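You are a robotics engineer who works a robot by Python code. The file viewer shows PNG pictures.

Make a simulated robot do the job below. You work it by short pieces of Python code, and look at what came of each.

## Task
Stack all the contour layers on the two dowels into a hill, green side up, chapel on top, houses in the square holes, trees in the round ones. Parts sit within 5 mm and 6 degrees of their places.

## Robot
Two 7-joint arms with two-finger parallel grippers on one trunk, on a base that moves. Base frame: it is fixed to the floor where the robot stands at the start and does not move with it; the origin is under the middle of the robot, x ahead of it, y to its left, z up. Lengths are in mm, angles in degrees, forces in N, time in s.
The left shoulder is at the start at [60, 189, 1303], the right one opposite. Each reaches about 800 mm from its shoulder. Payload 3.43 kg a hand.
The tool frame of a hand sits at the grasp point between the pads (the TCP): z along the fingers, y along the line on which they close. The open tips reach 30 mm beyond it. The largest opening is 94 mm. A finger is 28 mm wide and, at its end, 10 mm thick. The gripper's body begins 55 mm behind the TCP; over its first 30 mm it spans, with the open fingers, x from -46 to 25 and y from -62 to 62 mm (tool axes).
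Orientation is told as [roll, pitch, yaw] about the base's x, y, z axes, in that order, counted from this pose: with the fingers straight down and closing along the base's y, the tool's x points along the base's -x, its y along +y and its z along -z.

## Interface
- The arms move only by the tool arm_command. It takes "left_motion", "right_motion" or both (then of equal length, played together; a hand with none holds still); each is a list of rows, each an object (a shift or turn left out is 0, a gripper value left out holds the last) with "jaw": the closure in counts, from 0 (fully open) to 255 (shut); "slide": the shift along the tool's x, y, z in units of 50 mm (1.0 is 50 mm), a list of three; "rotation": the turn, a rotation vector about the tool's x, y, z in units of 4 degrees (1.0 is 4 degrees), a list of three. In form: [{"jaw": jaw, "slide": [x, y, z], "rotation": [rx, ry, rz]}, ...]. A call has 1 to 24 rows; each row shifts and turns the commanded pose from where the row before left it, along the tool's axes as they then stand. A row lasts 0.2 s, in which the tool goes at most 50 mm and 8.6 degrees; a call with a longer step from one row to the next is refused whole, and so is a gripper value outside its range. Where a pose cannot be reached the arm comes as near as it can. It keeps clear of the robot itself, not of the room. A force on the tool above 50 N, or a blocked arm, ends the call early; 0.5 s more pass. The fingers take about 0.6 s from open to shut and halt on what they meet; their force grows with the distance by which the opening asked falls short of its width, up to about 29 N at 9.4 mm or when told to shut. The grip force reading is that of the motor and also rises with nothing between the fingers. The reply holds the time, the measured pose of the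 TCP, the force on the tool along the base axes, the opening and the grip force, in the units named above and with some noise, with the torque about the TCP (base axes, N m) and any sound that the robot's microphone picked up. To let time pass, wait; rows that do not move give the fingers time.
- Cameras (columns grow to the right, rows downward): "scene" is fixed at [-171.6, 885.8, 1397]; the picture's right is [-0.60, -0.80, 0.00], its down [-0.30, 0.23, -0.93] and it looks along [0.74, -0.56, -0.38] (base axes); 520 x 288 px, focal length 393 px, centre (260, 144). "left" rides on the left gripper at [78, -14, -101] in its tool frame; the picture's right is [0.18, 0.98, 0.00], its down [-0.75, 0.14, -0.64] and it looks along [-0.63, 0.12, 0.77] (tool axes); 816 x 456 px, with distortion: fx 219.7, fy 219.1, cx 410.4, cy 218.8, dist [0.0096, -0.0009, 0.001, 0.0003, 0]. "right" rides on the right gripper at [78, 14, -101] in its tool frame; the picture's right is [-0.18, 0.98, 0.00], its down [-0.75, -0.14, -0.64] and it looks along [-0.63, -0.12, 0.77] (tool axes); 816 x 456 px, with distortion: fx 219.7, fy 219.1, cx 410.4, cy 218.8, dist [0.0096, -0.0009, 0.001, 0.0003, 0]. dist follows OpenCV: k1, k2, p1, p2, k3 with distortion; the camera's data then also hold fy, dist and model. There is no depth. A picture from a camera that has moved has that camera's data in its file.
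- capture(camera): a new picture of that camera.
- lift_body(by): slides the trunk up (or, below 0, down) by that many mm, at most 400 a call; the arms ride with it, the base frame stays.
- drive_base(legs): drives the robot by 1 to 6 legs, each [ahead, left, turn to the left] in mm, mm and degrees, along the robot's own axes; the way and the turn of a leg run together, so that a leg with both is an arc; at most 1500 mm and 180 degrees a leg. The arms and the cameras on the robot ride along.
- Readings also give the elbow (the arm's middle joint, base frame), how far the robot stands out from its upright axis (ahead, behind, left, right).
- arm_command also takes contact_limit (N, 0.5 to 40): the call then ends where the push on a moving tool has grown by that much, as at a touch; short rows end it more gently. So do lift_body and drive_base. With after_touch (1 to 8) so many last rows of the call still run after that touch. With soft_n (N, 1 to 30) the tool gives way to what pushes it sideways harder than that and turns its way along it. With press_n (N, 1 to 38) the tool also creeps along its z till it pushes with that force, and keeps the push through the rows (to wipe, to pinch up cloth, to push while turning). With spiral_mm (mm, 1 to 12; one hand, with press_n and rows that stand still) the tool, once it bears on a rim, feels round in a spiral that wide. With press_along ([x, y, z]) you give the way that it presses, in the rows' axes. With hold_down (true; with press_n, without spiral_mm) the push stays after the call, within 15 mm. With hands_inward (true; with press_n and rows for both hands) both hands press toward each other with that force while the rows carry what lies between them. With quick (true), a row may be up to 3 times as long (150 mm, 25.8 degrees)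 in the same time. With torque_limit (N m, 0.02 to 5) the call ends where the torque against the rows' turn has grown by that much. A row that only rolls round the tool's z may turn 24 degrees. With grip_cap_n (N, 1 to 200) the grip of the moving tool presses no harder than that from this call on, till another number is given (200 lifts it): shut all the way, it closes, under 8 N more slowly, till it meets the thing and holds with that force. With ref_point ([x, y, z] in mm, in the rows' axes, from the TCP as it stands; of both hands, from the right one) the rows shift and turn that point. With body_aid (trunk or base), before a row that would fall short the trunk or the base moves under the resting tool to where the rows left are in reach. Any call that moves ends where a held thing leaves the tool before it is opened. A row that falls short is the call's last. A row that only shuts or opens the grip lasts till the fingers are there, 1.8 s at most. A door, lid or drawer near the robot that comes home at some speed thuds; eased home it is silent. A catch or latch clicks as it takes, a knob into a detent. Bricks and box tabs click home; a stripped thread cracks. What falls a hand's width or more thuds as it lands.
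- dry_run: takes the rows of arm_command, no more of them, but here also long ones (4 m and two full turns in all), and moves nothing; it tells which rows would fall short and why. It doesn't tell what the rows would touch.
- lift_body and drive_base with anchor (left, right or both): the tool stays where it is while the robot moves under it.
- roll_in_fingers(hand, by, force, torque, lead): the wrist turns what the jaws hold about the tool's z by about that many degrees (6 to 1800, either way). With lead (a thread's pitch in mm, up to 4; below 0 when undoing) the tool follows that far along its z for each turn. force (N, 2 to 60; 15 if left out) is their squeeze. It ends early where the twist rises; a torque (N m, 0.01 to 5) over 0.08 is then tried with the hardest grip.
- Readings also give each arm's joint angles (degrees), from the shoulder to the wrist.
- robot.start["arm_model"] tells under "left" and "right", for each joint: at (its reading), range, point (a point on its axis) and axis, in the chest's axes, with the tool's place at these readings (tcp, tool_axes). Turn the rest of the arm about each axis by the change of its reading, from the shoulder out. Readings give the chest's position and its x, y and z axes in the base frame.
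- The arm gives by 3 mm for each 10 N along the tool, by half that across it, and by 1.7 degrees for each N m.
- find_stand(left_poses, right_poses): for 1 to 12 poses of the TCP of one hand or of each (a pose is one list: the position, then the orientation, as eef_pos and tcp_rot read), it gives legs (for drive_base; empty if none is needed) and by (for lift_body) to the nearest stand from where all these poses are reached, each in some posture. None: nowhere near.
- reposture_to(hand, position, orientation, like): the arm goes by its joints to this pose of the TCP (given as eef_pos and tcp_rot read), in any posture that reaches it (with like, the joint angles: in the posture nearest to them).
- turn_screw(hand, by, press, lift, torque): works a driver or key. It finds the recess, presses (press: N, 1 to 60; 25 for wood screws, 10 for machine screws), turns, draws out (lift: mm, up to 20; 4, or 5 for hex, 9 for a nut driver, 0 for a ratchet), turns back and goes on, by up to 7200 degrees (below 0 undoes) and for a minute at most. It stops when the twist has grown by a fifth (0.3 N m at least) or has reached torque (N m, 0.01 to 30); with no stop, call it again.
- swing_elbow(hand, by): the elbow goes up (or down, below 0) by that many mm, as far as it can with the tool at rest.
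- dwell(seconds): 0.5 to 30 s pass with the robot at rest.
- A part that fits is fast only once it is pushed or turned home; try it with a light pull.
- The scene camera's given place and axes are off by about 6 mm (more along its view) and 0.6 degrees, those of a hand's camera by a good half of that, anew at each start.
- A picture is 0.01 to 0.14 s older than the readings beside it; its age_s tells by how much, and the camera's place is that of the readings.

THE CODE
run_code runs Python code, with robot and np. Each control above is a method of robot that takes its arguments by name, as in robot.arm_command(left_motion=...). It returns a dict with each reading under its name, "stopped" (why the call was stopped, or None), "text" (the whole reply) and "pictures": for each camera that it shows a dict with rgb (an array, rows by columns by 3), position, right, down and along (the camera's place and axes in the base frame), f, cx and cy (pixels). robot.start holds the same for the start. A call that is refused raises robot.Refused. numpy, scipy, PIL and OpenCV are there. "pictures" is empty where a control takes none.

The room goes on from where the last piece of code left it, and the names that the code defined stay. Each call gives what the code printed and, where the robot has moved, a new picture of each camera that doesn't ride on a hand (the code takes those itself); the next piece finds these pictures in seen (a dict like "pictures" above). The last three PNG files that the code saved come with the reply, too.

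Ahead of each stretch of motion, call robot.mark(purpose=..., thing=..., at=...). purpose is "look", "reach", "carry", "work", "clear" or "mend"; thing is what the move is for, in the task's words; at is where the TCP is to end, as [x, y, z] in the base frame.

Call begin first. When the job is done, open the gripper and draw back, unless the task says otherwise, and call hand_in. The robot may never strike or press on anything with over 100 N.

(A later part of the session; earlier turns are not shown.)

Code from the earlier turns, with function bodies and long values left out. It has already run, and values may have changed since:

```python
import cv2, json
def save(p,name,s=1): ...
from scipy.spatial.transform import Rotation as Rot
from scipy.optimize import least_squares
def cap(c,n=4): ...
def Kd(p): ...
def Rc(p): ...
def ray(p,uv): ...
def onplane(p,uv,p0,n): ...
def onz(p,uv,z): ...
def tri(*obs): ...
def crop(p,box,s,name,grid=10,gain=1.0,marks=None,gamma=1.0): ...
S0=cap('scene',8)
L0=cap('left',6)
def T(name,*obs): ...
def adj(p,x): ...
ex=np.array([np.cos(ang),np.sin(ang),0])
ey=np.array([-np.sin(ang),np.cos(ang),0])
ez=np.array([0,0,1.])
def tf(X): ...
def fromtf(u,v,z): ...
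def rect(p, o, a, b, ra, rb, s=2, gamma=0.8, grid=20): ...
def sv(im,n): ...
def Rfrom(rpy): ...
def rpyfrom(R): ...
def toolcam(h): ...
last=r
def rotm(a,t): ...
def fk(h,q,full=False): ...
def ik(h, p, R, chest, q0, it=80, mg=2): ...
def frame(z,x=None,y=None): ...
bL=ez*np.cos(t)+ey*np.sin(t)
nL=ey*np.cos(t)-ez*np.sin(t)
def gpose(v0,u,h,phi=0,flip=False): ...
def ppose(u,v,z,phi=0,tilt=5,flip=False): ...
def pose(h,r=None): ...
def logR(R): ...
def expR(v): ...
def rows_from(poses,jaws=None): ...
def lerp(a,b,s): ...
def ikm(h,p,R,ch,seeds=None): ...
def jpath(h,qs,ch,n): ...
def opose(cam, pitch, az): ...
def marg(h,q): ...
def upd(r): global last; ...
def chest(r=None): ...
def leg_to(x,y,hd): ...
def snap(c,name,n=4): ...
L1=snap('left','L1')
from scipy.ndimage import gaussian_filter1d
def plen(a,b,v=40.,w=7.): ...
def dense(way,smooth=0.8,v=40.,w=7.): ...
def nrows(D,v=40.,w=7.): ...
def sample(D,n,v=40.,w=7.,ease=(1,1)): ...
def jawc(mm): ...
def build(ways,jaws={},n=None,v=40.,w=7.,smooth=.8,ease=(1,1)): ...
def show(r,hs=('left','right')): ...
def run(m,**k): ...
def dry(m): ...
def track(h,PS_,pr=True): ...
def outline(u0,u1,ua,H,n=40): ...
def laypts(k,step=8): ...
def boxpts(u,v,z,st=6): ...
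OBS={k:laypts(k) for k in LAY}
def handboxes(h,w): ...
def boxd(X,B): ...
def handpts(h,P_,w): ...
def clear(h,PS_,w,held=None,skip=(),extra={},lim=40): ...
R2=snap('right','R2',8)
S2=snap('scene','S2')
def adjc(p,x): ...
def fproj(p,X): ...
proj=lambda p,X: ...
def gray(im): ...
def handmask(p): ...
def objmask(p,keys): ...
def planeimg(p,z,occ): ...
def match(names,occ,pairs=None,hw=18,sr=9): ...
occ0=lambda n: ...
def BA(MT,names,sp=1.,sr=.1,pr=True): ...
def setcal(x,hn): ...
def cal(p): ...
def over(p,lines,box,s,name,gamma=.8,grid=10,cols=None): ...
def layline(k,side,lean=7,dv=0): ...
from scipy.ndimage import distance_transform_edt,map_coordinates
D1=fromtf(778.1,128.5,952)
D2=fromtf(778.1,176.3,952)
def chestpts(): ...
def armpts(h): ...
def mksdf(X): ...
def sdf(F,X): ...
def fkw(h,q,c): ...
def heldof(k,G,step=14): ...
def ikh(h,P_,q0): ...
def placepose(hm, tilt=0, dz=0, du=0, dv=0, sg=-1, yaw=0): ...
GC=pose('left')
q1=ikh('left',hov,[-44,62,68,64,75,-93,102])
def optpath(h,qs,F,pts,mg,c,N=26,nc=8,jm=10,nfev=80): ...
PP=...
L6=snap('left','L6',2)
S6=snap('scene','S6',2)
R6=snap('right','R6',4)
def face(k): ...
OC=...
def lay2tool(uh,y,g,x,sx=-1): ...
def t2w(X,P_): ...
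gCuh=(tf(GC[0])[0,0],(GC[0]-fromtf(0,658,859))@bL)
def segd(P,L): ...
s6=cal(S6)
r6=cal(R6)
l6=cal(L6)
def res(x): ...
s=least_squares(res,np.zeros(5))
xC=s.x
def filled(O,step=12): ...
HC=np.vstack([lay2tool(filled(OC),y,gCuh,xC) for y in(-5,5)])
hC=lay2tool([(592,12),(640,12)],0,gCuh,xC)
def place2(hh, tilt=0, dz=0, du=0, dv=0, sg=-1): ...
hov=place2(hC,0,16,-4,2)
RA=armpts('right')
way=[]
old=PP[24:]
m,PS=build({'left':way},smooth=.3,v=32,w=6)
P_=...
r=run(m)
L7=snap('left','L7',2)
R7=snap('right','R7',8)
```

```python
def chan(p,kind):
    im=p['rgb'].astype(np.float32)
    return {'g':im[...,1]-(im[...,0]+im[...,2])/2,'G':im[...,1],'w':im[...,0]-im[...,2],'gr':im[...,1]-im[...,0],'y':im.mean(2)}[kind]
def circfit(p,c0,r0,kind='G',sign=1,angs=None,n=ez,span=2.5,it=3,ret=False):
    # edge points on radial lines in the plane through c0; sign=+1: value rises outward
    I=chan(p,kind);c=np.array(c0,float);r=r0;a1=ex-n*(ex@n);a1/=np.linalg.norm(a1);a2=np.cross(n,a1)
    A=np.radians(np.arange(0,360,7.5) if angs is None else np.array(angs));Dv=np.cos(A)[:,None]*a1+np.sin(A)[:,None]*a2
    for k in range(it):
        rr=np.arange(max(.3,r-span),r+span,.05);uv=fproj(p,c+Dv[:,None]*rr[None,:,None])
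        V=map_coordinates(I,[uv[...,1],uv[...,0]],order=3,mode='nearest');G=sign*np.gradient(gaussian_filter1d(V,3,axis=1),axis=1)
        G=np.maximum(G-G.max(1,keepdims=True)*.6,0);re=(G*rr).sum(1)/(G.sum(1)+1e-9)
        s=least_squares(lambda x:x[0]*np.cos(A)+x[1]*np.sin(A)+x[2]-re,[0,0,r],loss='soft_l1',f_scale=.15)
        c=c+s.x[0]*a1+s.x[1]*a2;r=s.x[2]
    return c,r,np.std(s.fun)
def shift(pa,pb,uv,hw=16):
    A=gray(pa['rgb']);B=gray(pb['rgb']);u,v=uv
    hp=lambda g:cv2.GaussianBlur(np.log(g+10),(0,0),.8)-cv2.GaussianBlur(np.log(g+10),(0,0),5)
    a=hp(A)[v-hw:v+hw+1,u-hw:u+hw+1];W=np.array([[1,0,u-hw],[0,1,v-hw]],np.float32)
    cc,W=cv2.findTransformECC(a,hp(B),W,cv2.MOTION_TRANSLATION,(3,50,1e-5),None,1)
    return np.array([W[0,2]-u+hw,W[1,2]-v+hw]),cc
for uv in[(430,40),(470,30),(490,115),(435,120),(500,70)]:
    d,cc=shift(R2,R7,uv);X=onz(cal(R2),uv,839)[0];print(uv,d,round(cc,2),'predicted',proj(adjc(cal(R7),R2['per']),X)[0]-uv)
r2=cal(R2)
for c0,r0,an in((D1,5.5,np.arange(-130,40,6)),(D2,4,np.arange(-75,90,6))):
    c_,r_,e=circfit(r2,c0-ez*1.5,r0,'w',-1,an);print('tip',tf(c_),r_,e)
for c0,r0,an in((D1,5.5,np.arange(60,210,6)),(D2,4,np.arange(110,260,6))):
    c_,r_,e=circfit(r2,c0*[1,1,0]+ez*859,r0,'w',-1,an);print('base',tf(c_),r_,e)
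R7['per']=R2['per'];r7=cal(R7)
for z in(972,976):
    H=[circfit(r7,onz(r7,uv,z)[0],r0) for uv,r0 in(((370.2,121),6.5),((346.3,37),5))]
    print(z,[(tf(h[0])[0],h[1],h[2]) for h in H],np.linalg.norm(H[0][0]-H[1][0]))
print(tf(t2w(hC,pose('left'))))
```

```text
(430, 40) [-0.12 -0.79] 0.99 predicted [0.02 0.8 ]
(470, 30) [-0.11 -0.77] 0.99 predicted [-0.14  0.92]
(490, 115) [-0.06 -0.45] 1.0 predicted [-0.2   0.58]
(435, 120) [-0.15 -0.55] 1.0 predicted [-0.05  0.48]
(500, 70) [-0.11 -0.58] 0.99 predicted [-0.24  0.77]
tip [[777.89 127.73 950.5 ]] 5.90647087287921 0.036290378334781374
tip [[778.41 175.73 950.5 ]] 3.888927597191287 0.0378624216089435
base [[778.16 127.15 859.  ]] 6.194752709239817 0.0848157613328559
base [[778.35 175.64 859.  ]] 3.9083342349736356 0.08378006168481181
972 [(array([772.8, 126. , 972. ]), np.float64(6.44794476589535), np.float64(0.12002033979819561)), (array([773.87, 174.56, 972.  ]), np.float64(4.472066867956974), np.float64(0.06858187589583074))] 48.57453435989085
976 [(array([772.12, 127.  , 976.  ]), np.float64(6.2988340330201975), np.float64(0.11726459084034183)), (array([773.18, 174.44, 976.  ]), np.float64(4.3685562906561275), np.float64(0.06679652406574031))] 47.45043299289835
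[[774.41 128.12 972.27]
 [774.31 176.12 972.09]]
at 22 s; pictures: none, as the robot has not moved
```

```python
def hp(p,s0=.8,s1=5):
    g=np.log(gray(p['rgb'])+10);return cv2.GaussianBlur(g,(0,0),s0)-cv2.GaussianBlur(g,(0,0),s1)
def register(ref,refcam,p,feats,hw=11,pr=True):
    # feats: (u,v,z) in the reference picture; gives a camera for p in the reference's world
    A=hp(ref);B=hp(p);X=[];U=[]
    for u,v,z in feats:
        W=np.array([[1,0,u-hw],[0,1,v-hw]],np.float32)
        try:cc,W=cv2.findTransformECC(A[v-hw:v+hw+1,u-hw:u+hw+1],B,W,cv2.MOTION_TRANSLATION,(3,50,1e-5),None,1)
        except cv2.error:continue
        if cc>.9:X.append(onz(refcam,(u,v),z)[0]);U.append([W[0,2]+hw,W[1,2]+hw])
    X=np.array(X);U=np.array(U)
    s=least_squares(lambda x:np.r_[(proj(adjc(refcam,x),X)-U).ravel()/.08,x[:3]/1.,x[3:]/.2],np.zeros(6),loss='soft_l1')
    q=adjc(refcam,s.x);q['rgb']=p['rgb']
    if pr:print('reg',len(X),s.x,'rms px',round(float(np.std(s.fun[:-6]))*.08,3))
    return q
FE2=[(412,34,839),(420,55,839),(468,14,839),(497,72,839),(455,64,839),(474,108,839),(495,122,839),(420,130,839),(442,137,839),(515,100,839),(490,165,839),(505,180,839),(226,297,870),(206,284,850),(264,276,855),(300,262,865),(409,238,915),(420,210,870),(400,218,868),(440,20,839),(510,30,839)]
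DT=[circfit(r2,D1-ez*1.5,5.9,'w',-1,np.arange(-130,40,6))[0],circfit(r2,D2-ez*1.5,3.9,'w',-1,np.arange(-75,90,6))[0]]
SP=np.linalg.norm(DT[0]-DT[1]);print('spacing',SP)
def holes(cam,guess,r0=(6.3,4.4)):
    z=guess[0][2];uv=proj(cam,guess);I=chan(cam,'g')
    # snap the guesses to the nearest non-green blobs
    for i in range(2):
        u,v=uv[i].round().astype(int);w=22;y0=max(0,v-w);x0=max(0,u-w);S=I[y0:v+w,x0:u+w];Mk=(S<np.median(S)*.45).astype(np.uint8)
        n,lab,stt,cen=cv2.connectedComponentsWithStats(Mk);k=[j for j in range(1,n) if 60<stt[j,4]<700];cen=cen+[x0,y0]
        uv[i]=cen[min(k,key=lambda j:np.linalg.norm(cen[j]-uv[i]))]
    for it in range(3):
        H=[circfit(cam,onz(cam,uv[i],z)[0],r0[i],'g',span=1.8) for i in range(2)];uv=proj(cam,[h[0] for h in H])
        z=cam['position'][2]-(cam['position'][2]-z)*SP/np.linalg.norm(H[0][0]-H[1][0])
    Hc=onz(cam,uv,z);e=tf(Hc-np.array(DT))[:,:2]
    print('holes top z',round(z,1),'r',[round(h[1],2) for h in H],'fit',[round(h[2],2) for h in H],'offset thick',e[0],'thin',e[1])
    return Hc
def fixpose(h,Hc,dz):
    # move the hand so that the holes lie over the dowels with the underside dz above their tops
    P_=pose(h);a=Hc[1]-Hc[0];b=DT[1]-DT[0];yw=np.arctan2(np.cross(a,b)[2],a@b);Rz=rotm(ez,yw)
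    tgt=(DT[0]+DT[1])/2;tgt[2]=952+dz+10
    print('yaw fix',np.degrees(yw),'shift',tf(tgt-Hc.mean(0))[0])
    return tgt+Rz@(P_[0]-Hc.mean(0)),Rz@P_[1]
c7=register(R2,r2,R7,FE2);Hc=holes(c7,t2w(hC,pose('left'))+ez*5)
tg=fixpose('left',Hc,4)
m,PS=build({'left':[tg]},v=6,w=1,n=3);m['left_motion']+=[{}]
r=run(m);print('target',tg[0],rpyfrom(tg[1]))
R8=snap('right','R8',8);c8=register(R2,r2,R8,FE2);Hc=holes(c8,np.array(DT)+ez*15)
crop(R8,(310,5,420,135),9,'a.png',grid=5,gamma=.6)
```

```text
spacing 48.00108776632389
reg 19 [0.06 0.93 0.47 0.06 0.01 0.02] rms px 0.052
holes top z 973.7 r [np.float64(6.26), np.float64(4.39)] fit [np.float64(0.14), np.float64(0.06)] offset thick [-5.24 -2.25] thin [-4.78 -2.25]
yaw fix 0.5497350645000774 shift [ 5.01  2.25 -7.69]
t 22.8 stopped None chest [147.9, 316.0, 1307.5]
  left [572.4, 268.2, 964.1] uvz [584.82 239.92 964.1 ] [-90.2, 0.6, 100.1] F [-0.8, -0.5, -1.6] None T [0.03, 0.23, -0.01] w 14.2 29.2 q [-43.9, 66.5, 66.5, 52.4, 79.1, -91.4, 96.0]
  >> left joints allow a turn about the tool's z of: [280.0, -70.0]
target [572.64 267.   963.61] [-90.     0.9  100.15]
reg 19 [0.02 0.77 0.28 0.05 0.02 0.02] rms px 0.127
holes top z 967.4 r [np.float64(6.16), np.float64(4.32)] fit [np.float64(0.17), np.float64(0.12)] offset thick [-0.9   0.42] thin [-0.88  0.42]
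at 23 s; pictures: scene, a.png
```

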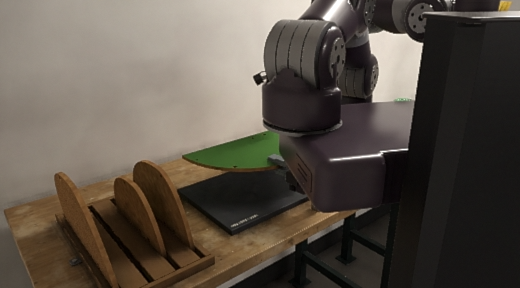

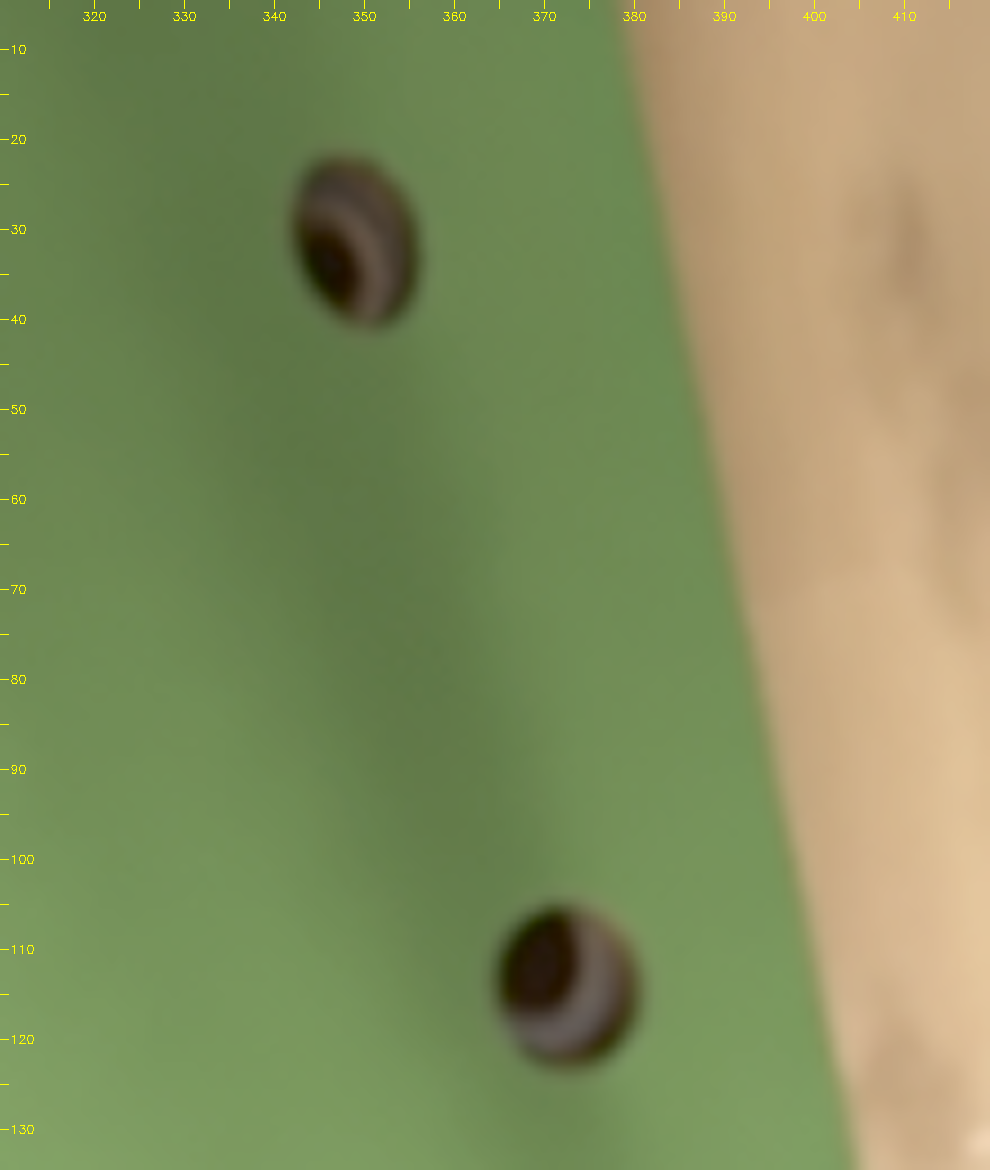

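```python
tg=fixpose('left',Hc,3);P0=pose('left')
way=[P0,tg]+[(tg[0]-ez*d,tg[1]) for d in (4,8,12,16,20)]
r=run({'left_motion':rows_from(way)+[{},{}]},contact_limit=2.5)
R9=snap('right','R9',6);c9=register(R2,r2,R9,FE2)
crop(R9,(310,5,420,135),9,'a.png',grid=5,gamma=.6)
L9=snap('left','L9',2);save(L9,'l.png',1.5)
```

```text
yaw fix 0.029126153316435675 shift [ 0.89 -0.42 -2.43]
t 24.5 stopped stopped in row 6 (left hand): the force on the tool changed by as much as was asked; the commanded pose now lies on the row's line, as far along as the tool got chest [147.9, 315.9, 1307.5]
  left [573.3, 267.7, 948.9] uvz [585.69 239.37 948.9 ] [-90.1, 0.6, 100.1] F [-0.7, 0.3, -2.4] None T [0.04, 0.25, 0.0] w 14.2 29.4 q [-43.7, 70.7, 64.8, 49.4, 78.9, -91.2, 95.4]
  >> left joints allow a turn about the tool's z of: [280.0, -40.0]
  >> stopped in row 6 (left hand): the force on the tool changed by as much as was asked; the commanded pose now lies on the row's line, as far along as the tool got
reg 20 [0.11 0.71 0.42 0.04 0.01 0.02] rms px 0.056
at 24 s; pictures: scene, a.png, l.png
```

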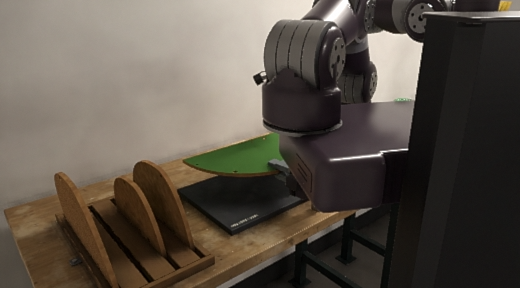

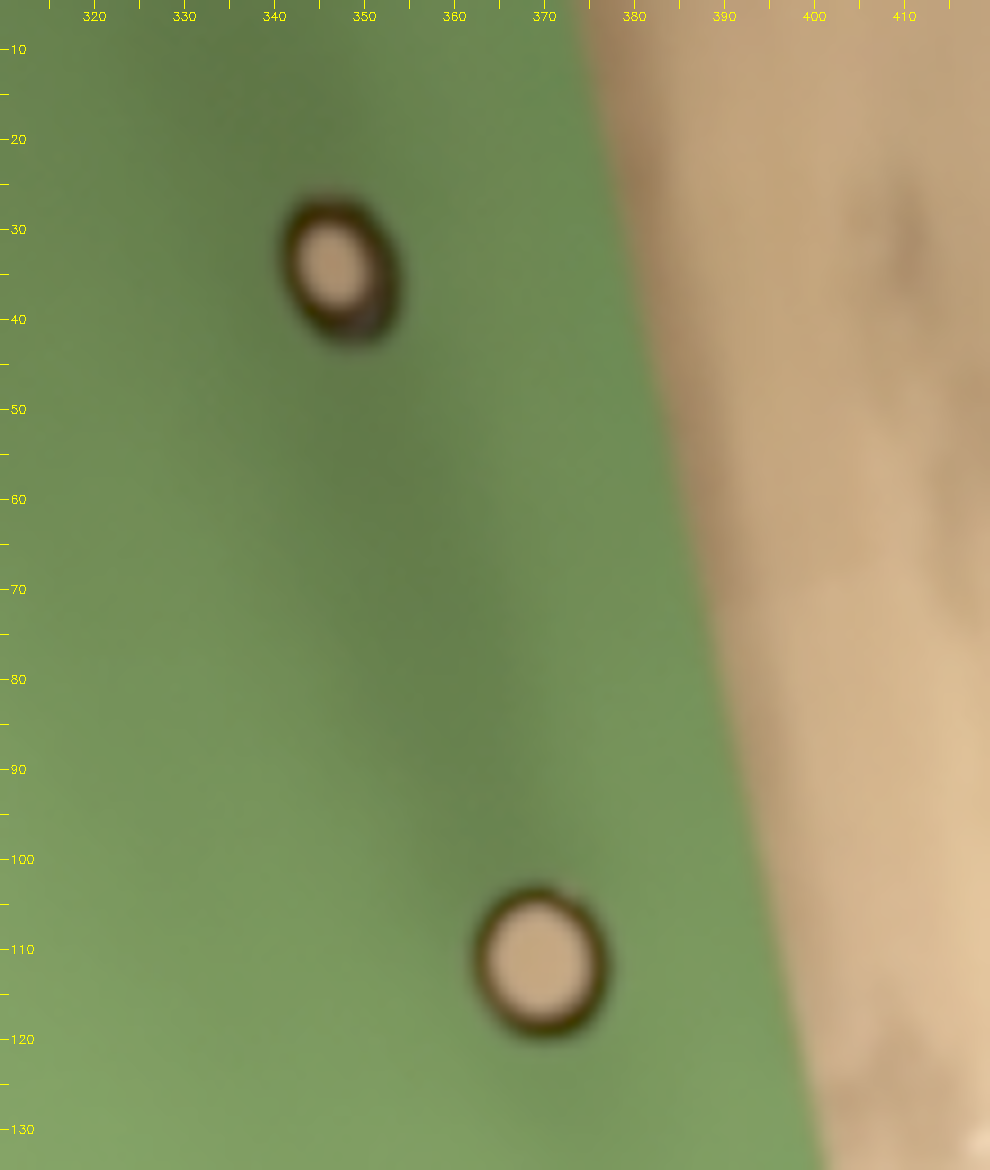

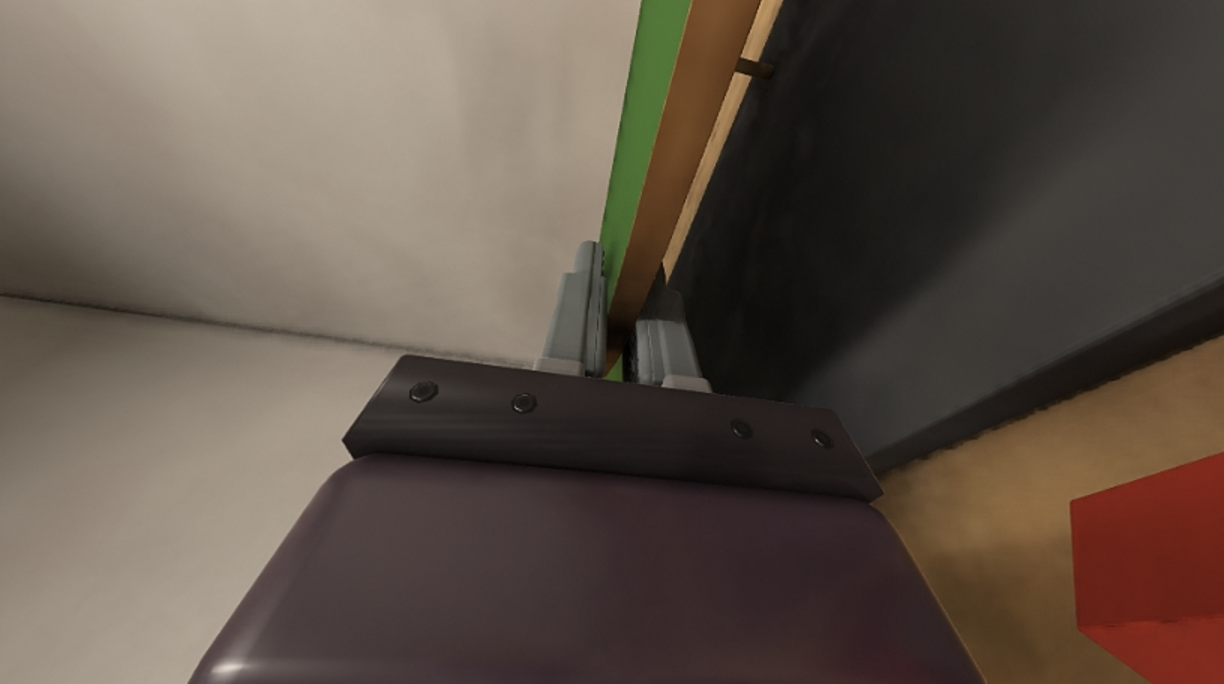

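```python
P_=pose('left')
for a_,b_ in(((776.5,319),(714,334)),((801,388),(718,418))):
    X,e=tri((cal(L7),a_),(cal(L9),b_));print(tf(X),e,'tool',(X-P_[0])@P_[1])
crop(L1,(180,5,260,75),12,'a.png',grid=5)
for nm,ob in [('ridge left',[(S0,(315.8,188.3)),(L0,(341.8,150)),(L1,(207.3,32))]),('eave near left',[(S0,(319.8,195)),(L0,(343.5,140)),(L1,(208.5,17))]),('eave far left',[(S0,(311.5,191.8)),(L0,(345.5,155.5)),(L1,(225,41.5))])]:
    X,e=tri(*[(cal(p),uv) for p,uv in ob]);print(nm,tf(X),e)
crop(S2,(0,0,100,120),8,'b.png',gamma=.6)
```

```text
[[512.68 188.27 885.22]] [array([4.1, 3.3]), array([-3.8, -3.7])] tool [ 40.74  63.97 -79.02]
[[497.55 186.11 904.63]] [array([6.4, 4.6]), array([-5.9, -5.7])] tool [ 41.17  44.54 -94.28]
ridge left [[495.95 182.03 904.91]] [array([0.5, 0. ]), array([-0.8,  1.2]), array([ 1.2, -1.5])]
eave near left [[481.86 183.33 890.48]] [array([-0.2,  0.3]), array([-0.2,  0.3]), array([-0.8, -0.7])]
eave far left [[508.75 185.71 891.39]] [array([ 0.1, -0.3]), array([-0.2, -0.4]), array([1. , 0.1])]
at 24 s; pictures: a.png, b.png
```

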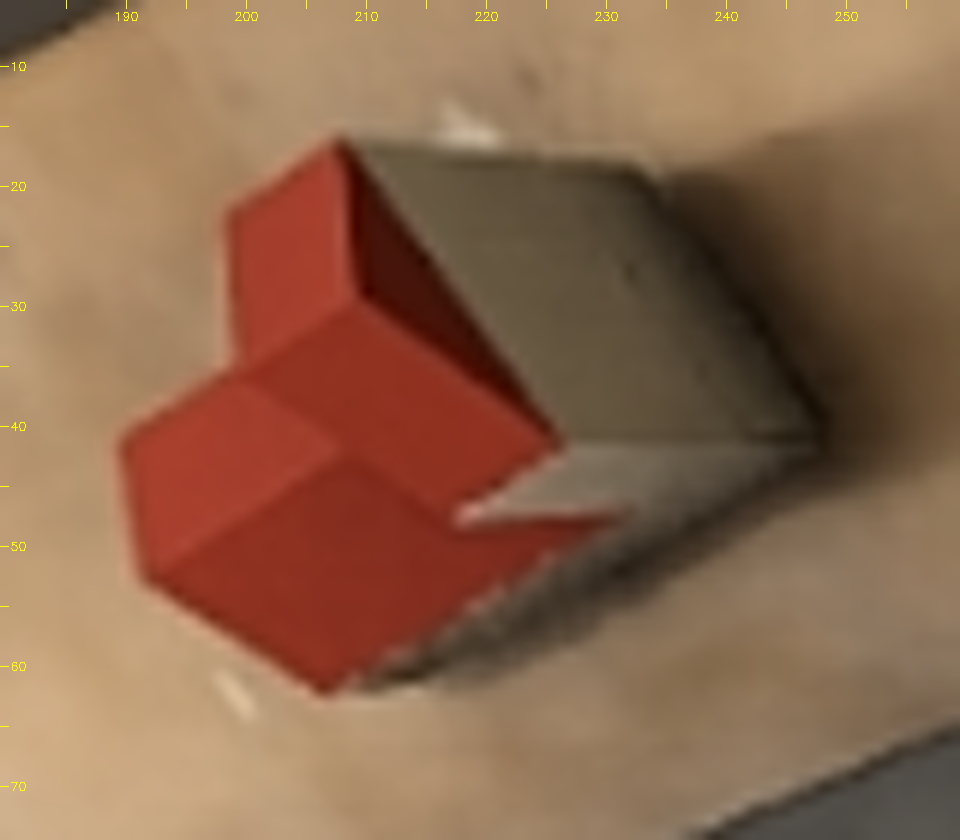

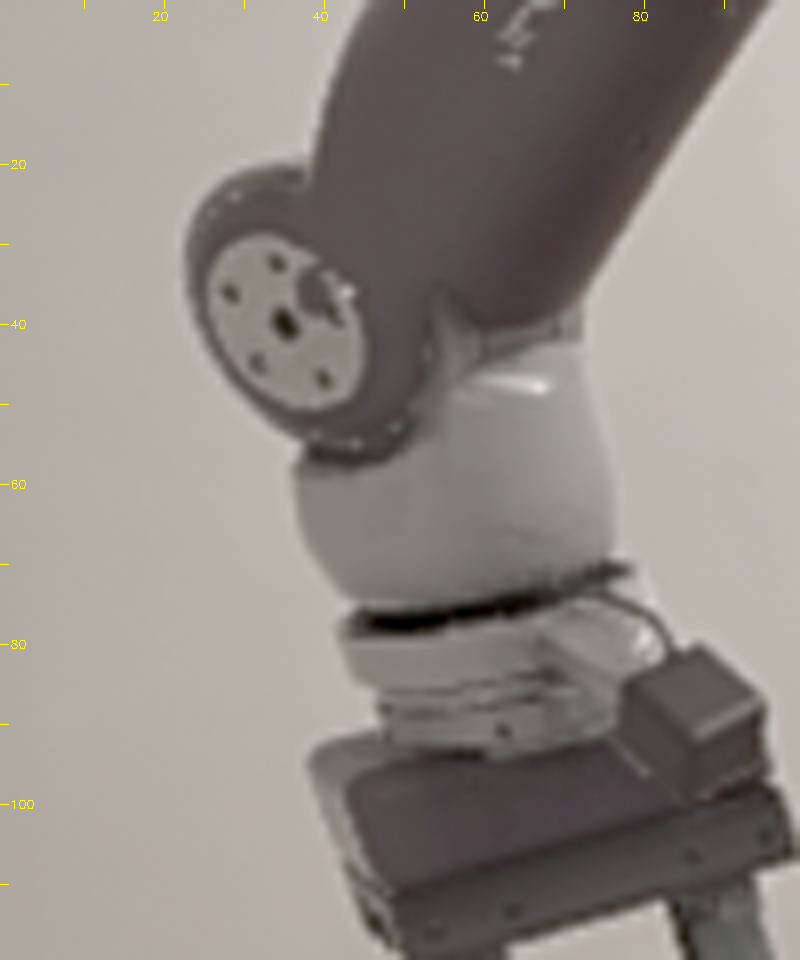

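```python
P0=pose('left');eD=(DT[1]-DT[0])/SP;piv=(DT[0]+DT[1])/2;piv[2]=947
def slide_tilt(P0,piv,dz,tilt):
    Rr=rotm(eD,np.radians(tilt));return piv-ez*dz+Rr@(P0[0]-piv),Rr@P0[1]
tl=3.0;dz=P0[0][2]+193*np.sin(np.radians(tl))-927
way=[slide_tilt(P0,piv,dz*s,tl*s) for s in np.linspace(0,1,8)];print(tf(way[-1][0]))
r=run({'left_motion':rows_from(way)+[{},{}]},contact_limit=5)
if r['stopped'] is None:
    robot.mark(purpose='carry',thing='largest contour layer',at=list(way[-1][0]))
    r=run({'left_motion':[dict(jaw=int(j)) for j in np.linspace(205,0,8)]})
R10=snap('right','R10',4);L10=snap('left','L10',2);save(R10,'r.png',1.5);save(L10,'l.png',1.5)
```

```text
[[586.06 239.37 927.02]]
t 26.4 stopped stopped in row 7 (left hand): the force on the tool changed by as much as was asked; the commanded pose now lies on the row's line, as far along as the tool got chest [145.9, 316.0, 1306.9]
  left [573.2, 264.6, 935.7] uvz [585.44 236.28 935.7 ] [-88.2, 0.7, 100.3] F [-3.1, 0.9, -1.4] None T [0.0, 0.16, -0.01] w 14.2 28.6 q [-43.6, 73.0, 63.6, 47.9, 78.8, -89.1, 95.1]
  >> left joints allow a turn about the tool's z of: [280.0, -30.0]
  >> stopped in row 7 (left hand): the force on the tool changed by as much as was asked; the commanded pose now lies on the row's line, as far along as the tool got
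at 26 s; pictures: scene, r.png, l.png
```

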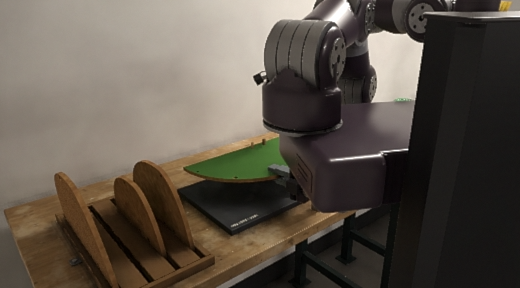

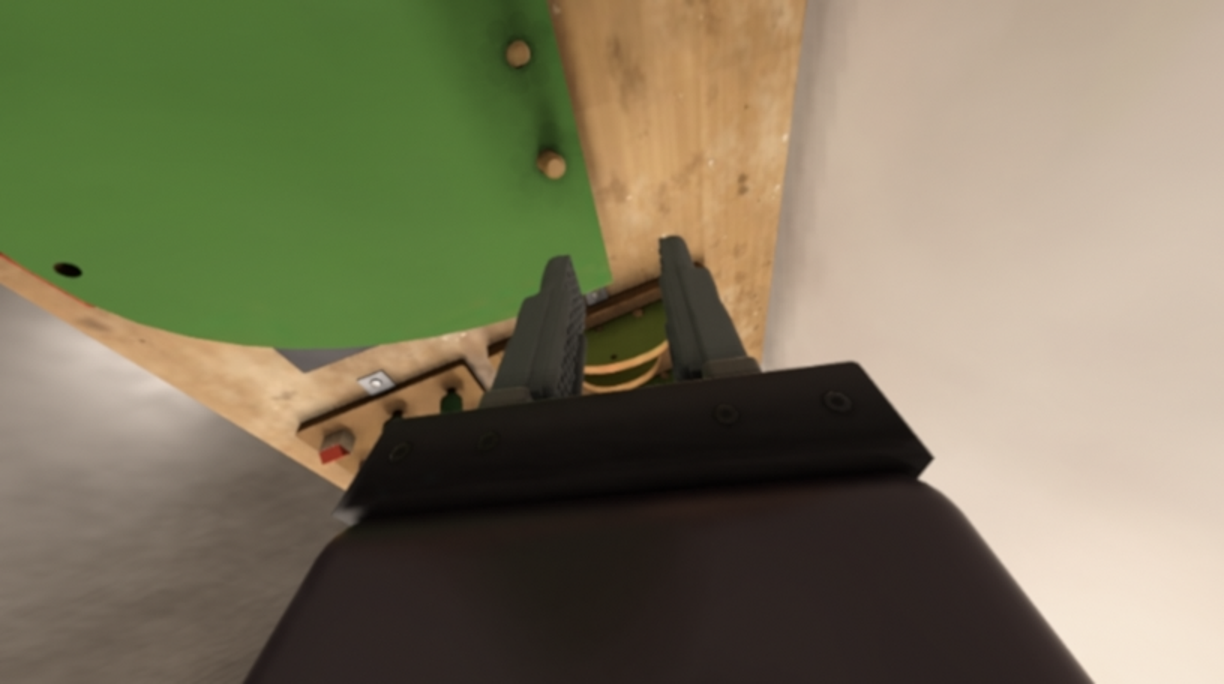

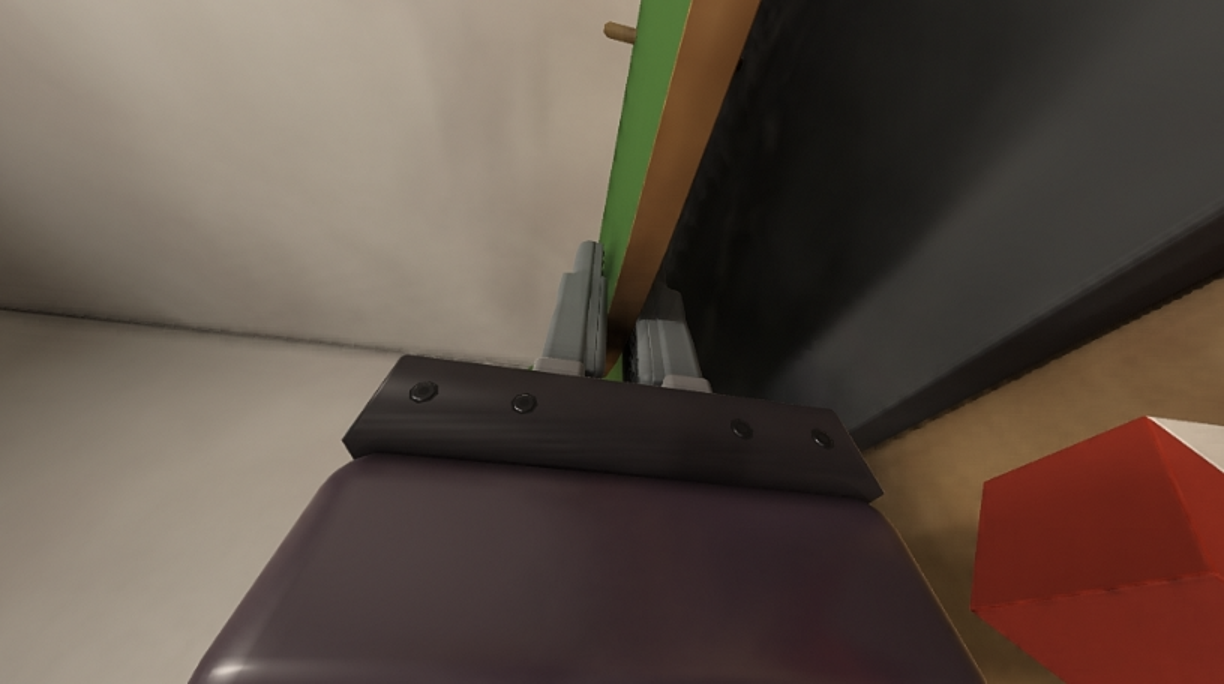

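```python
P0=pose('left');way=[(P0[0]-ez*d,P0[1]) for d in (0,0,1,2.5,4,5.5,7,8,8.5)]
r=run({'left_motion':rows_from(way,np.linspace(203,0,8))})
R11=snap('right','R11',4);L11=snap('left','L11',2);save(R11,'r.png',1.5);save(L11,'l.png',1.5)
```

```text
t 28.9 stopped None chest [147.8, 316.4, 1307.5]
  left [573.1, 266.1, 926.5] uvz [585.41 237.79 926.5 ] [-87.6, 0.4, 100.3] F [0.2, -1.4, -1.0] None T [-0.01, -0.02, -0.02] w 94.0 0.0 q [-43.5, 74.9, 62.6, 46.6, 78.7, -88.5, 94.5]
  >> left joints allow a turn about the tool's z of: [280.0, -20.0]
at 29 s; pictures: scene, r.png, l.png
```

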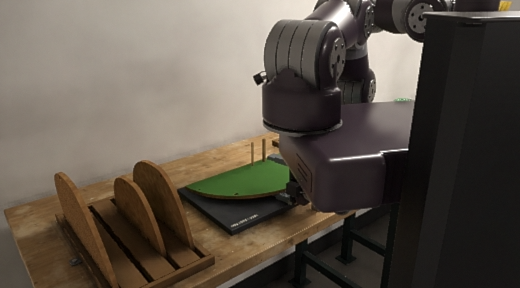

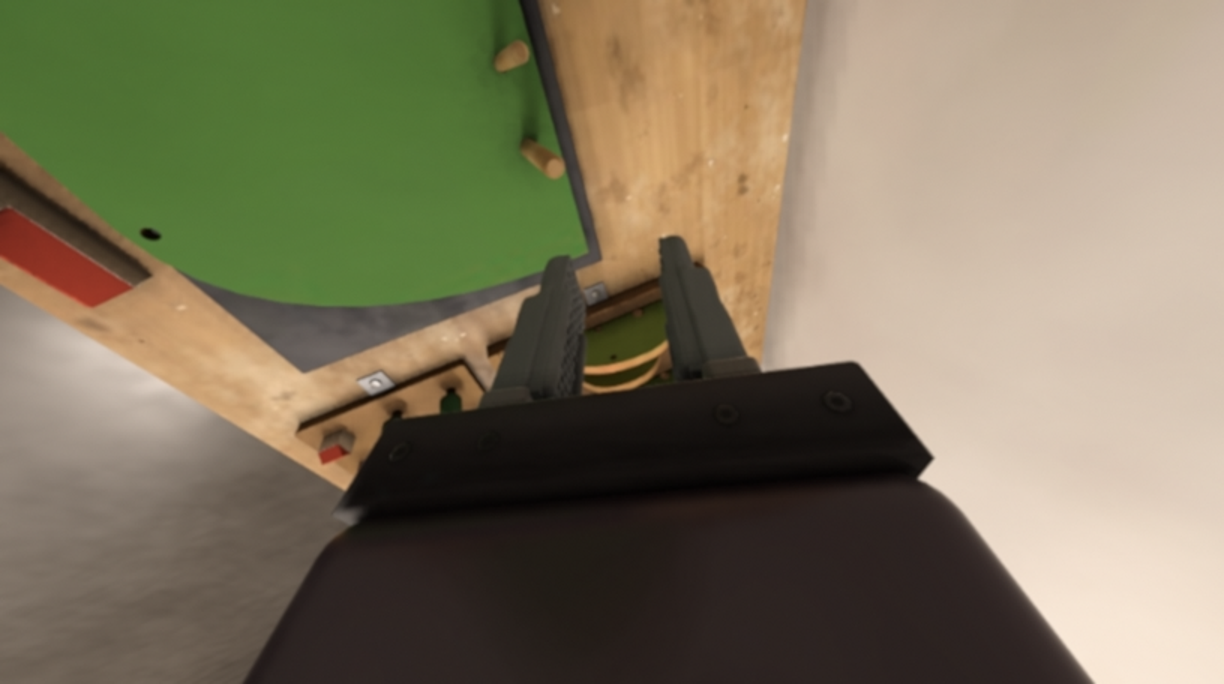

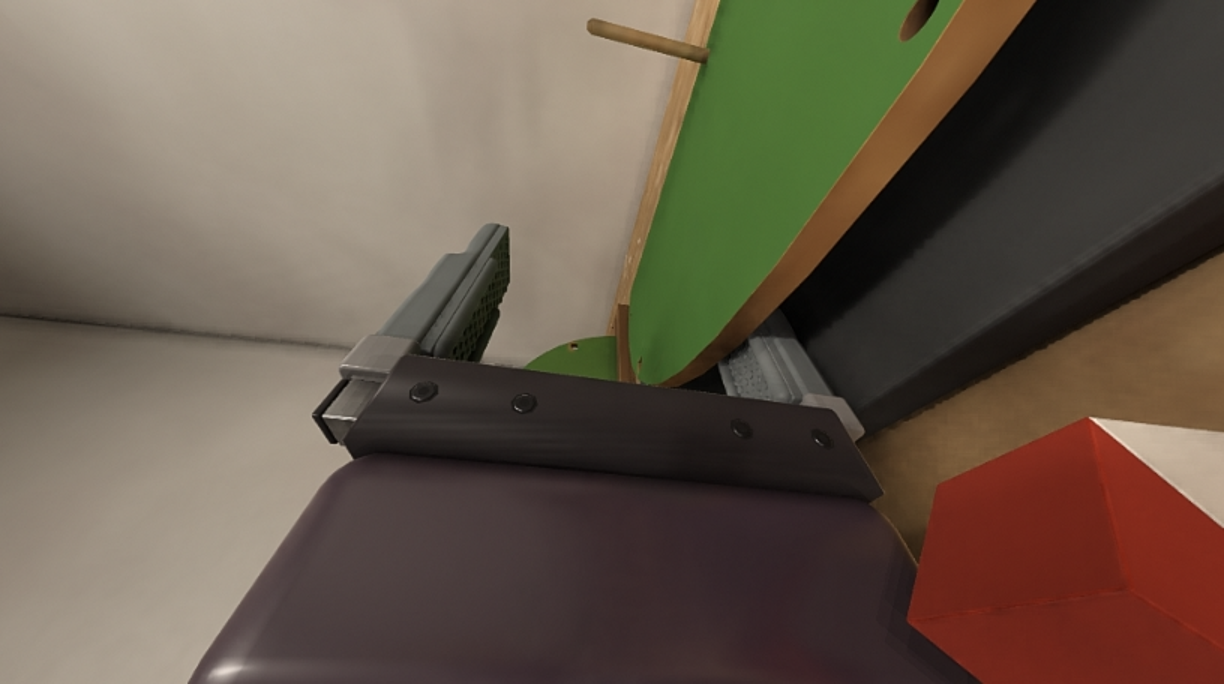

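```python
def stackpts(O,hthick,level,step=8):
    g=filled(O,step);return fromtf(778.1,128.0,0)+np.outer(g[:,0]-hthick[0],ey)-np.outer(g[:,1]-hthick[1],ex)+ez*(859+10*level)
OBS['hill1']=stackpts(OC,(592,12),1);del OBS['C']
OBS['chapel']=np.vstack([boxpts((481,513),(112,186),(839,872)),boxpts((481,511),(165,186),(839,891)),boxpts((493,499),(165,186),(891,905))])
def handboxes(h,w):
    s=-1 if h=='left' else 1;a=w/2
    return {'f1':((-14,14),(a-2,a+10),(3,30)),'f2':((-14,14),(-a-10,-a+2),(3,30)),'f1b':((-16,14),(a-2,a+16),(-55,3)),'f2b':((-16,14),(-a-16,-a+2),(-55,3)),
      'body':((-46,26),(-48,48),(-102,-55)),'car':((-16,14),(-a-17,a+17),(-72,-50)),'wrist':((-35,35),(-18,18),(-165,-100)),'wristb':((-18,18),(-35,35),(-165,-100)),'wristc':((-28,28),(-28,28),(-165,-100)),'wrist2':((-45,45),(-45,45),(-245,-165)),'cam':((66,104),(s*15-16,s*15+16),(-130,-92)),'bra':((30,70),(s*10-12,s*10+12),(-135,-110))}
def gpose(v0,u,h,phi=0):
    z=-bL*np.cos(np.radians(phi))+ex*np.sin(np.radians(phi))
    return fromtf(u,v0,859)+bL*h,frame(z,y=nL)
sv(np.vstack([rect(cal(p),face('D'),ex,bL,(470,900),(230,-20),2.5) for p in (L0,L1)]),'a.png')
sv(rect(cal(S6),face('D')+ey*10,ex,bL,(470,900),(230,-20),2.5),'b.png')
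P0=pose('left');gD=gpose(717.5,722,168);preD=(gD[0]+bL*68,gD[1])
wd=(P0[0]+fromtf(-37,58,0),rotm(ez,np.radians(-8))@P0[1]);wd2=(P0[0]+fromtf(-42,85,25),rotm(ez,np.radians(-11))@P0[1])
c=chest();RA=armpts('right')
F=np.minimum(mksdf(np.vstack(list(OBS.values())+[chestpts()])),mksdf(RA)-4)
q0=ikh('left',wd2,last['left_joint angles']);q1=ikh('left',preD,[66,60,-5,80,7,48,-44]);print(q0,q1)
mp=handpts('left',(np.zeros(3),np.eye(3)),70)[::4]
Q,PP,dd=optpath('left',[q0,[-20,55,60,70,45,-70,60],[15,40,40,100,10,-30,15],[45,40,20,100,0,15,-25],q1],F,mp,40,c,N=24,nc=7)
print(np.c_[Q,[tf(a[0])[0] for a in PP],dd].round(0))
m,PS=build({'left':[wd]+PP},smooth=.3,v=42,w=7.2);clear('left',PS['left'],94,extra={'rarm':RA},lim=40)
mm,_=build({'left':[wd]+PP},smooth=0.3,n=24);dry(mm);print(len(m['left_motion']))
```

```text
IK short 5.339720078786411 1.2682336386377115
[-44.65  67.94  77.41  61.3   70.01 -97.01 115.32] [ 65.42  69.71 -21.44  81.95   6.8   53.   -41.74]
[[ -45.   68.   77.   61.   70.  -97.  115.  543.  323.  952.   21.]
 [ -34.   64.   76.   65.   60.  -97.  108.  569.  323.  952.   41.]
 [ -26.   60.   74.   70.   51.  -95.  101.  593.  325.  956.   35.]
 [ -18.   56.   72.   75.   43.  -93.   94.  616.  329.  961.   39.]
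 [ -11.   51.   69.   81.   36.  -89.   87.  636.  335.  968.   47.]
 [  -5.   47.   66.   87.   29.  -83.   80.  654.  342.  976.   56.]
 [   1.   43.   62.   92.   24.  -77.   73.  670.  351.  986.   63.]
 [   6.   39.   58.   96.   19.  -70.   67.  684.  362.  997.   78.]
 [  11.   35.   54.  100.   14.  -62.   62.  695.  375. 1009.   92.]
 [  15.   32.   50.  103.   11.  -54.   56.  705.  390. 1021.  103.]
 [  19.   30.   46.  105.    8.  -45.   50.  714.  406. 1033.   94.]
 [  23.   29.   41.  107.    5.  -37.   45.  720.  424. 1044.   80.]
 [  26.   28.   37.  108.    3.  -28.   40.  726.  444. 1056.   61.]
 [  30.   28.   32.  108.    2.  -19.   34.  730.  465. 1066.   48.]
 [  33.   29.   27.  108.    1.  -11.   28.  734.  488. 1076.   40.]
 [  36.   31.   22.  107.    0.   -3.   22.  737.  512. 1085.   40.]
 [  39.   33.   17.  105.    0.    5.   16.  739.  537. 1093.   54.]
 [  43.   36.   12.  104.    0.   12.    8.  739.  565. 1100.   70.]
 [  46.   39.    7.  102.    1.   19.    0.  738.  593. 1105.   76.]
 [  50.   44.    2.   99.    3.   25.   -9.  736.  623. 1107.   81.]
 [  54.   49.   -4.   97.    4.   32.  -18.  733.  652. 1107.   61.]
 [  58.   54.   -9.   93.    5.   38.  -26.  729.  683. 1105.   45.]
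 [  62.   61.  -15.   88.    6.   45.  -35.  725.  713. 1099.   39.]
 [  65.   70.  -21.   82.    7.   53.  -42.  718.  743. 1091.   41.]]
left {('A', 'hand'): (16.5, 15.5, 'f1'), ('chapel', 'hand'): (9.3, 0.0, 'wrist'), ('board', 'hand'): (5.4, 1.0, 'f1b'), ('table', 'hand'): (23.4, 1.0, 'f1b'), ('hill1', 'hand'): (-5.4, 0.0, 'f1b'), ('D', 'hand'): (15.1, 21.0, 'f1')}
24 rows: every row is in reach
23
at 29 s; pictures: scene, a.png, b.png
```

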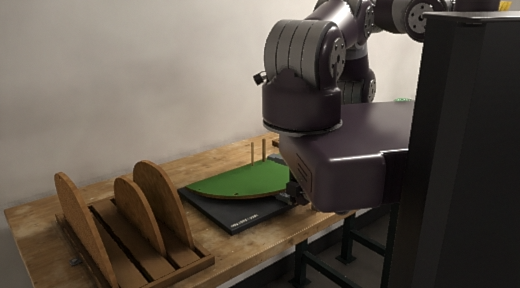

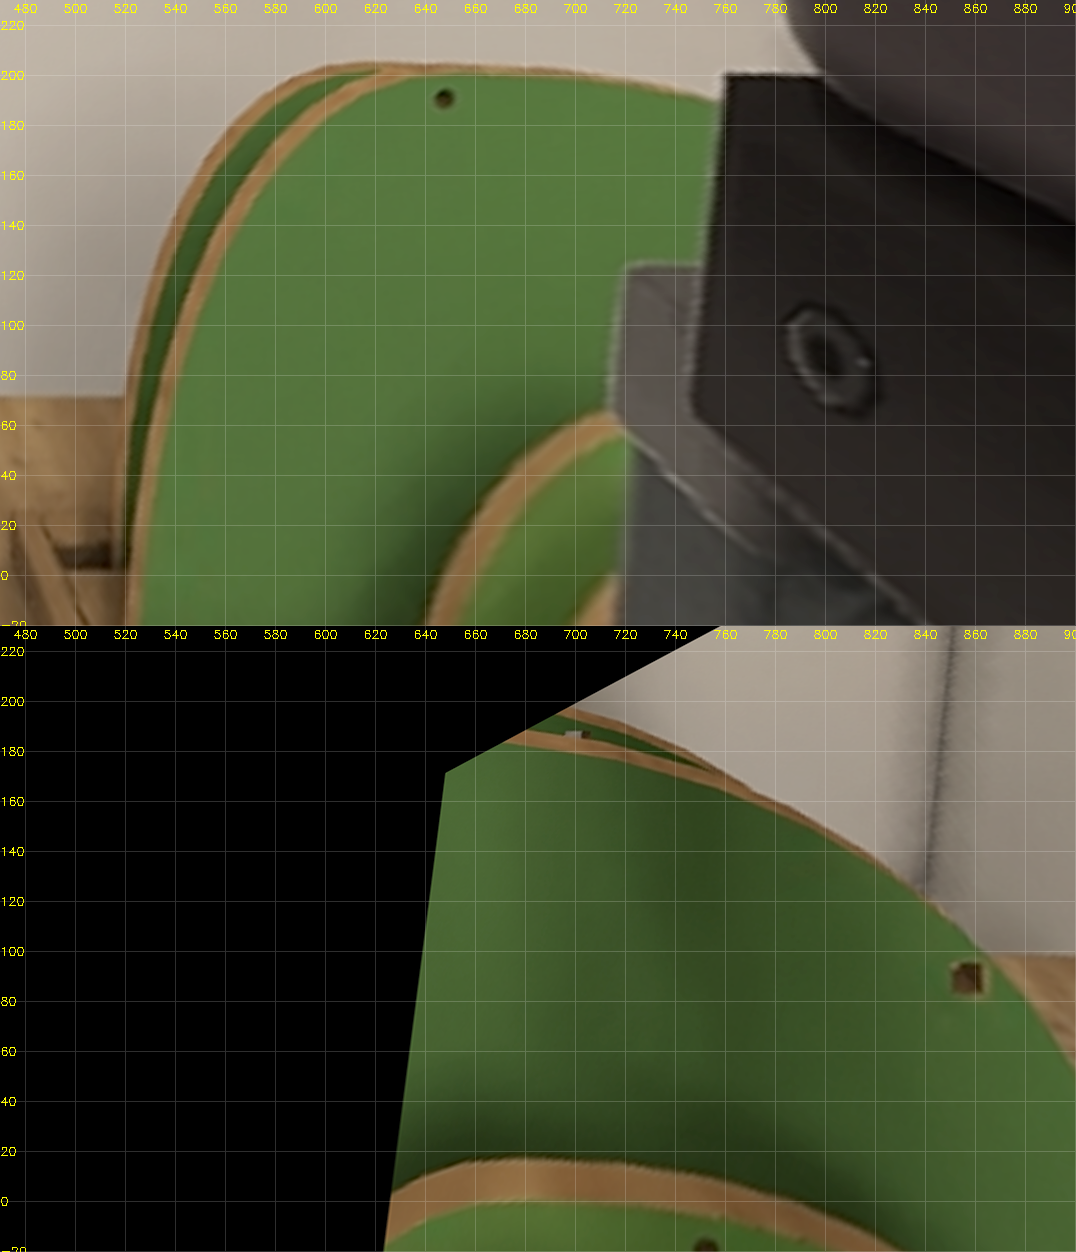

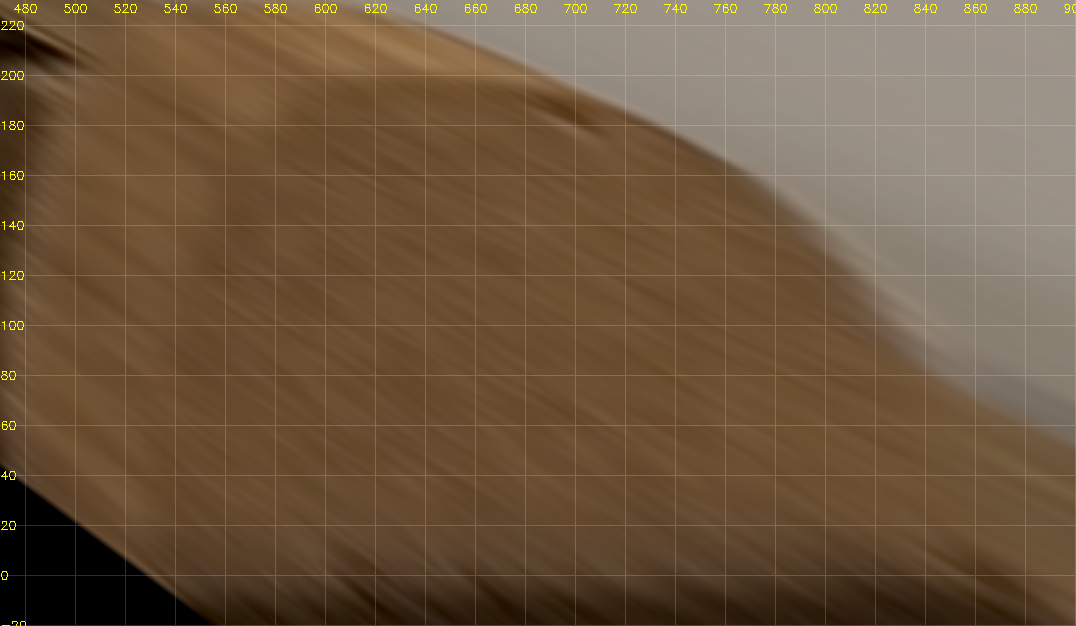

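```python
gD=gpose(717.5,722,164);preD=(gD[0]+bL*72-ex*3,gpose(717.5,722,164,5)[1])
q1=ikh('left',preD,[66,60,-5,80,7,48,-44]);print(q1)
Q,PP,dd=optpath('left',[q0,[-20,50,62,72,45,-80,85],[15,30,45,100,10,-45,50],[45,35,10,100,0,18,0],q1],F,mp,50,c,N=24,nc=7)
robot.mark(purpose='clear',thing='largest contour layer',at=list(wd2[0]))
m,PS=build({'left':[wd,wd2]},smooth=.4,v=20,w=4,ease=(1,0),n=6);clear('left',PS['left'],94,lim=30)
r=run(m)
if r['stopped'] is None:
    robot.mark(purpose='reach',thing='second contour layer',at=list(preD[0]))
    m,PS=build({'left':PP[1:]},{'left':jawc(42)},smooth=.3,v=42,w=7.2);clear('left',PS['left'],60,lim=40)
    r=run(m)
R12=snap('right','R12',6);L12=snap('left','L12',3);S12=snap('scene','S12',3);save(R12,'r.png',1.5);save(S12,'s.png',2.5)
over(cal(L12),[layline(k,s)+fromtf(2,0,3) for k in 'ABD' for s in(-5,5)],(200,0,570,260),3,'a.png')
```

```text
[ 66.86  58.11  -1.09  74.51  11.22  49.54 -46.06]
left {('chapel', 'hand'): (9.3, 0.0, 'wrist'), ('board', 'hand'): (5.3, 1.5, 'f1b'), ('table', 'hand'): (23.4, 2.5, 'f1b'), ('hill1', 'hand'): (-5.4, 0.0, 'f1b')}
t 31.0 stopped None chest [147.0, 316.8, 1308.2]
  left [525.4, 350.2, 950.1] uvz [541.88 324.12 950.1 ] [-87.4, 0.3, 89.1] F [-0.6, 0.1, -0.9] None T [-0.01, -0.01, -0.01] w 94.0 0.1 q [-44.7, 74.6, 64.8, 72.7, 70.6, -99.1, 120.4]
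  >> left joints allow a turn about the tool's z of: [300.0, 0.0]
left {('A', 'hand'): (38.5, 13.0, 'f1'), ('D', 'hand'): (20.1, 20.0, 'f1')}
t 36.2 stopped None chest [148.5, 317.7, 1308.1]
  left [682.2, 781.5, 1093.3] uvz [ 719.56  747.24 1093.3 ] [-7.4, -5.0, 3.6] F [-0.2, 0.1, 0.5] None T [-0.02, 0.0, -0.03] w 41.8 0.1 q [67.1, 54.9, 5.1, 70.8, 11.7, 50.2, -46.4]
  >> left joints allow a turn about the tool's z of: [120.0, -210.0]
at 36 s; pictures: scene, r.png, s.png, a.png
```

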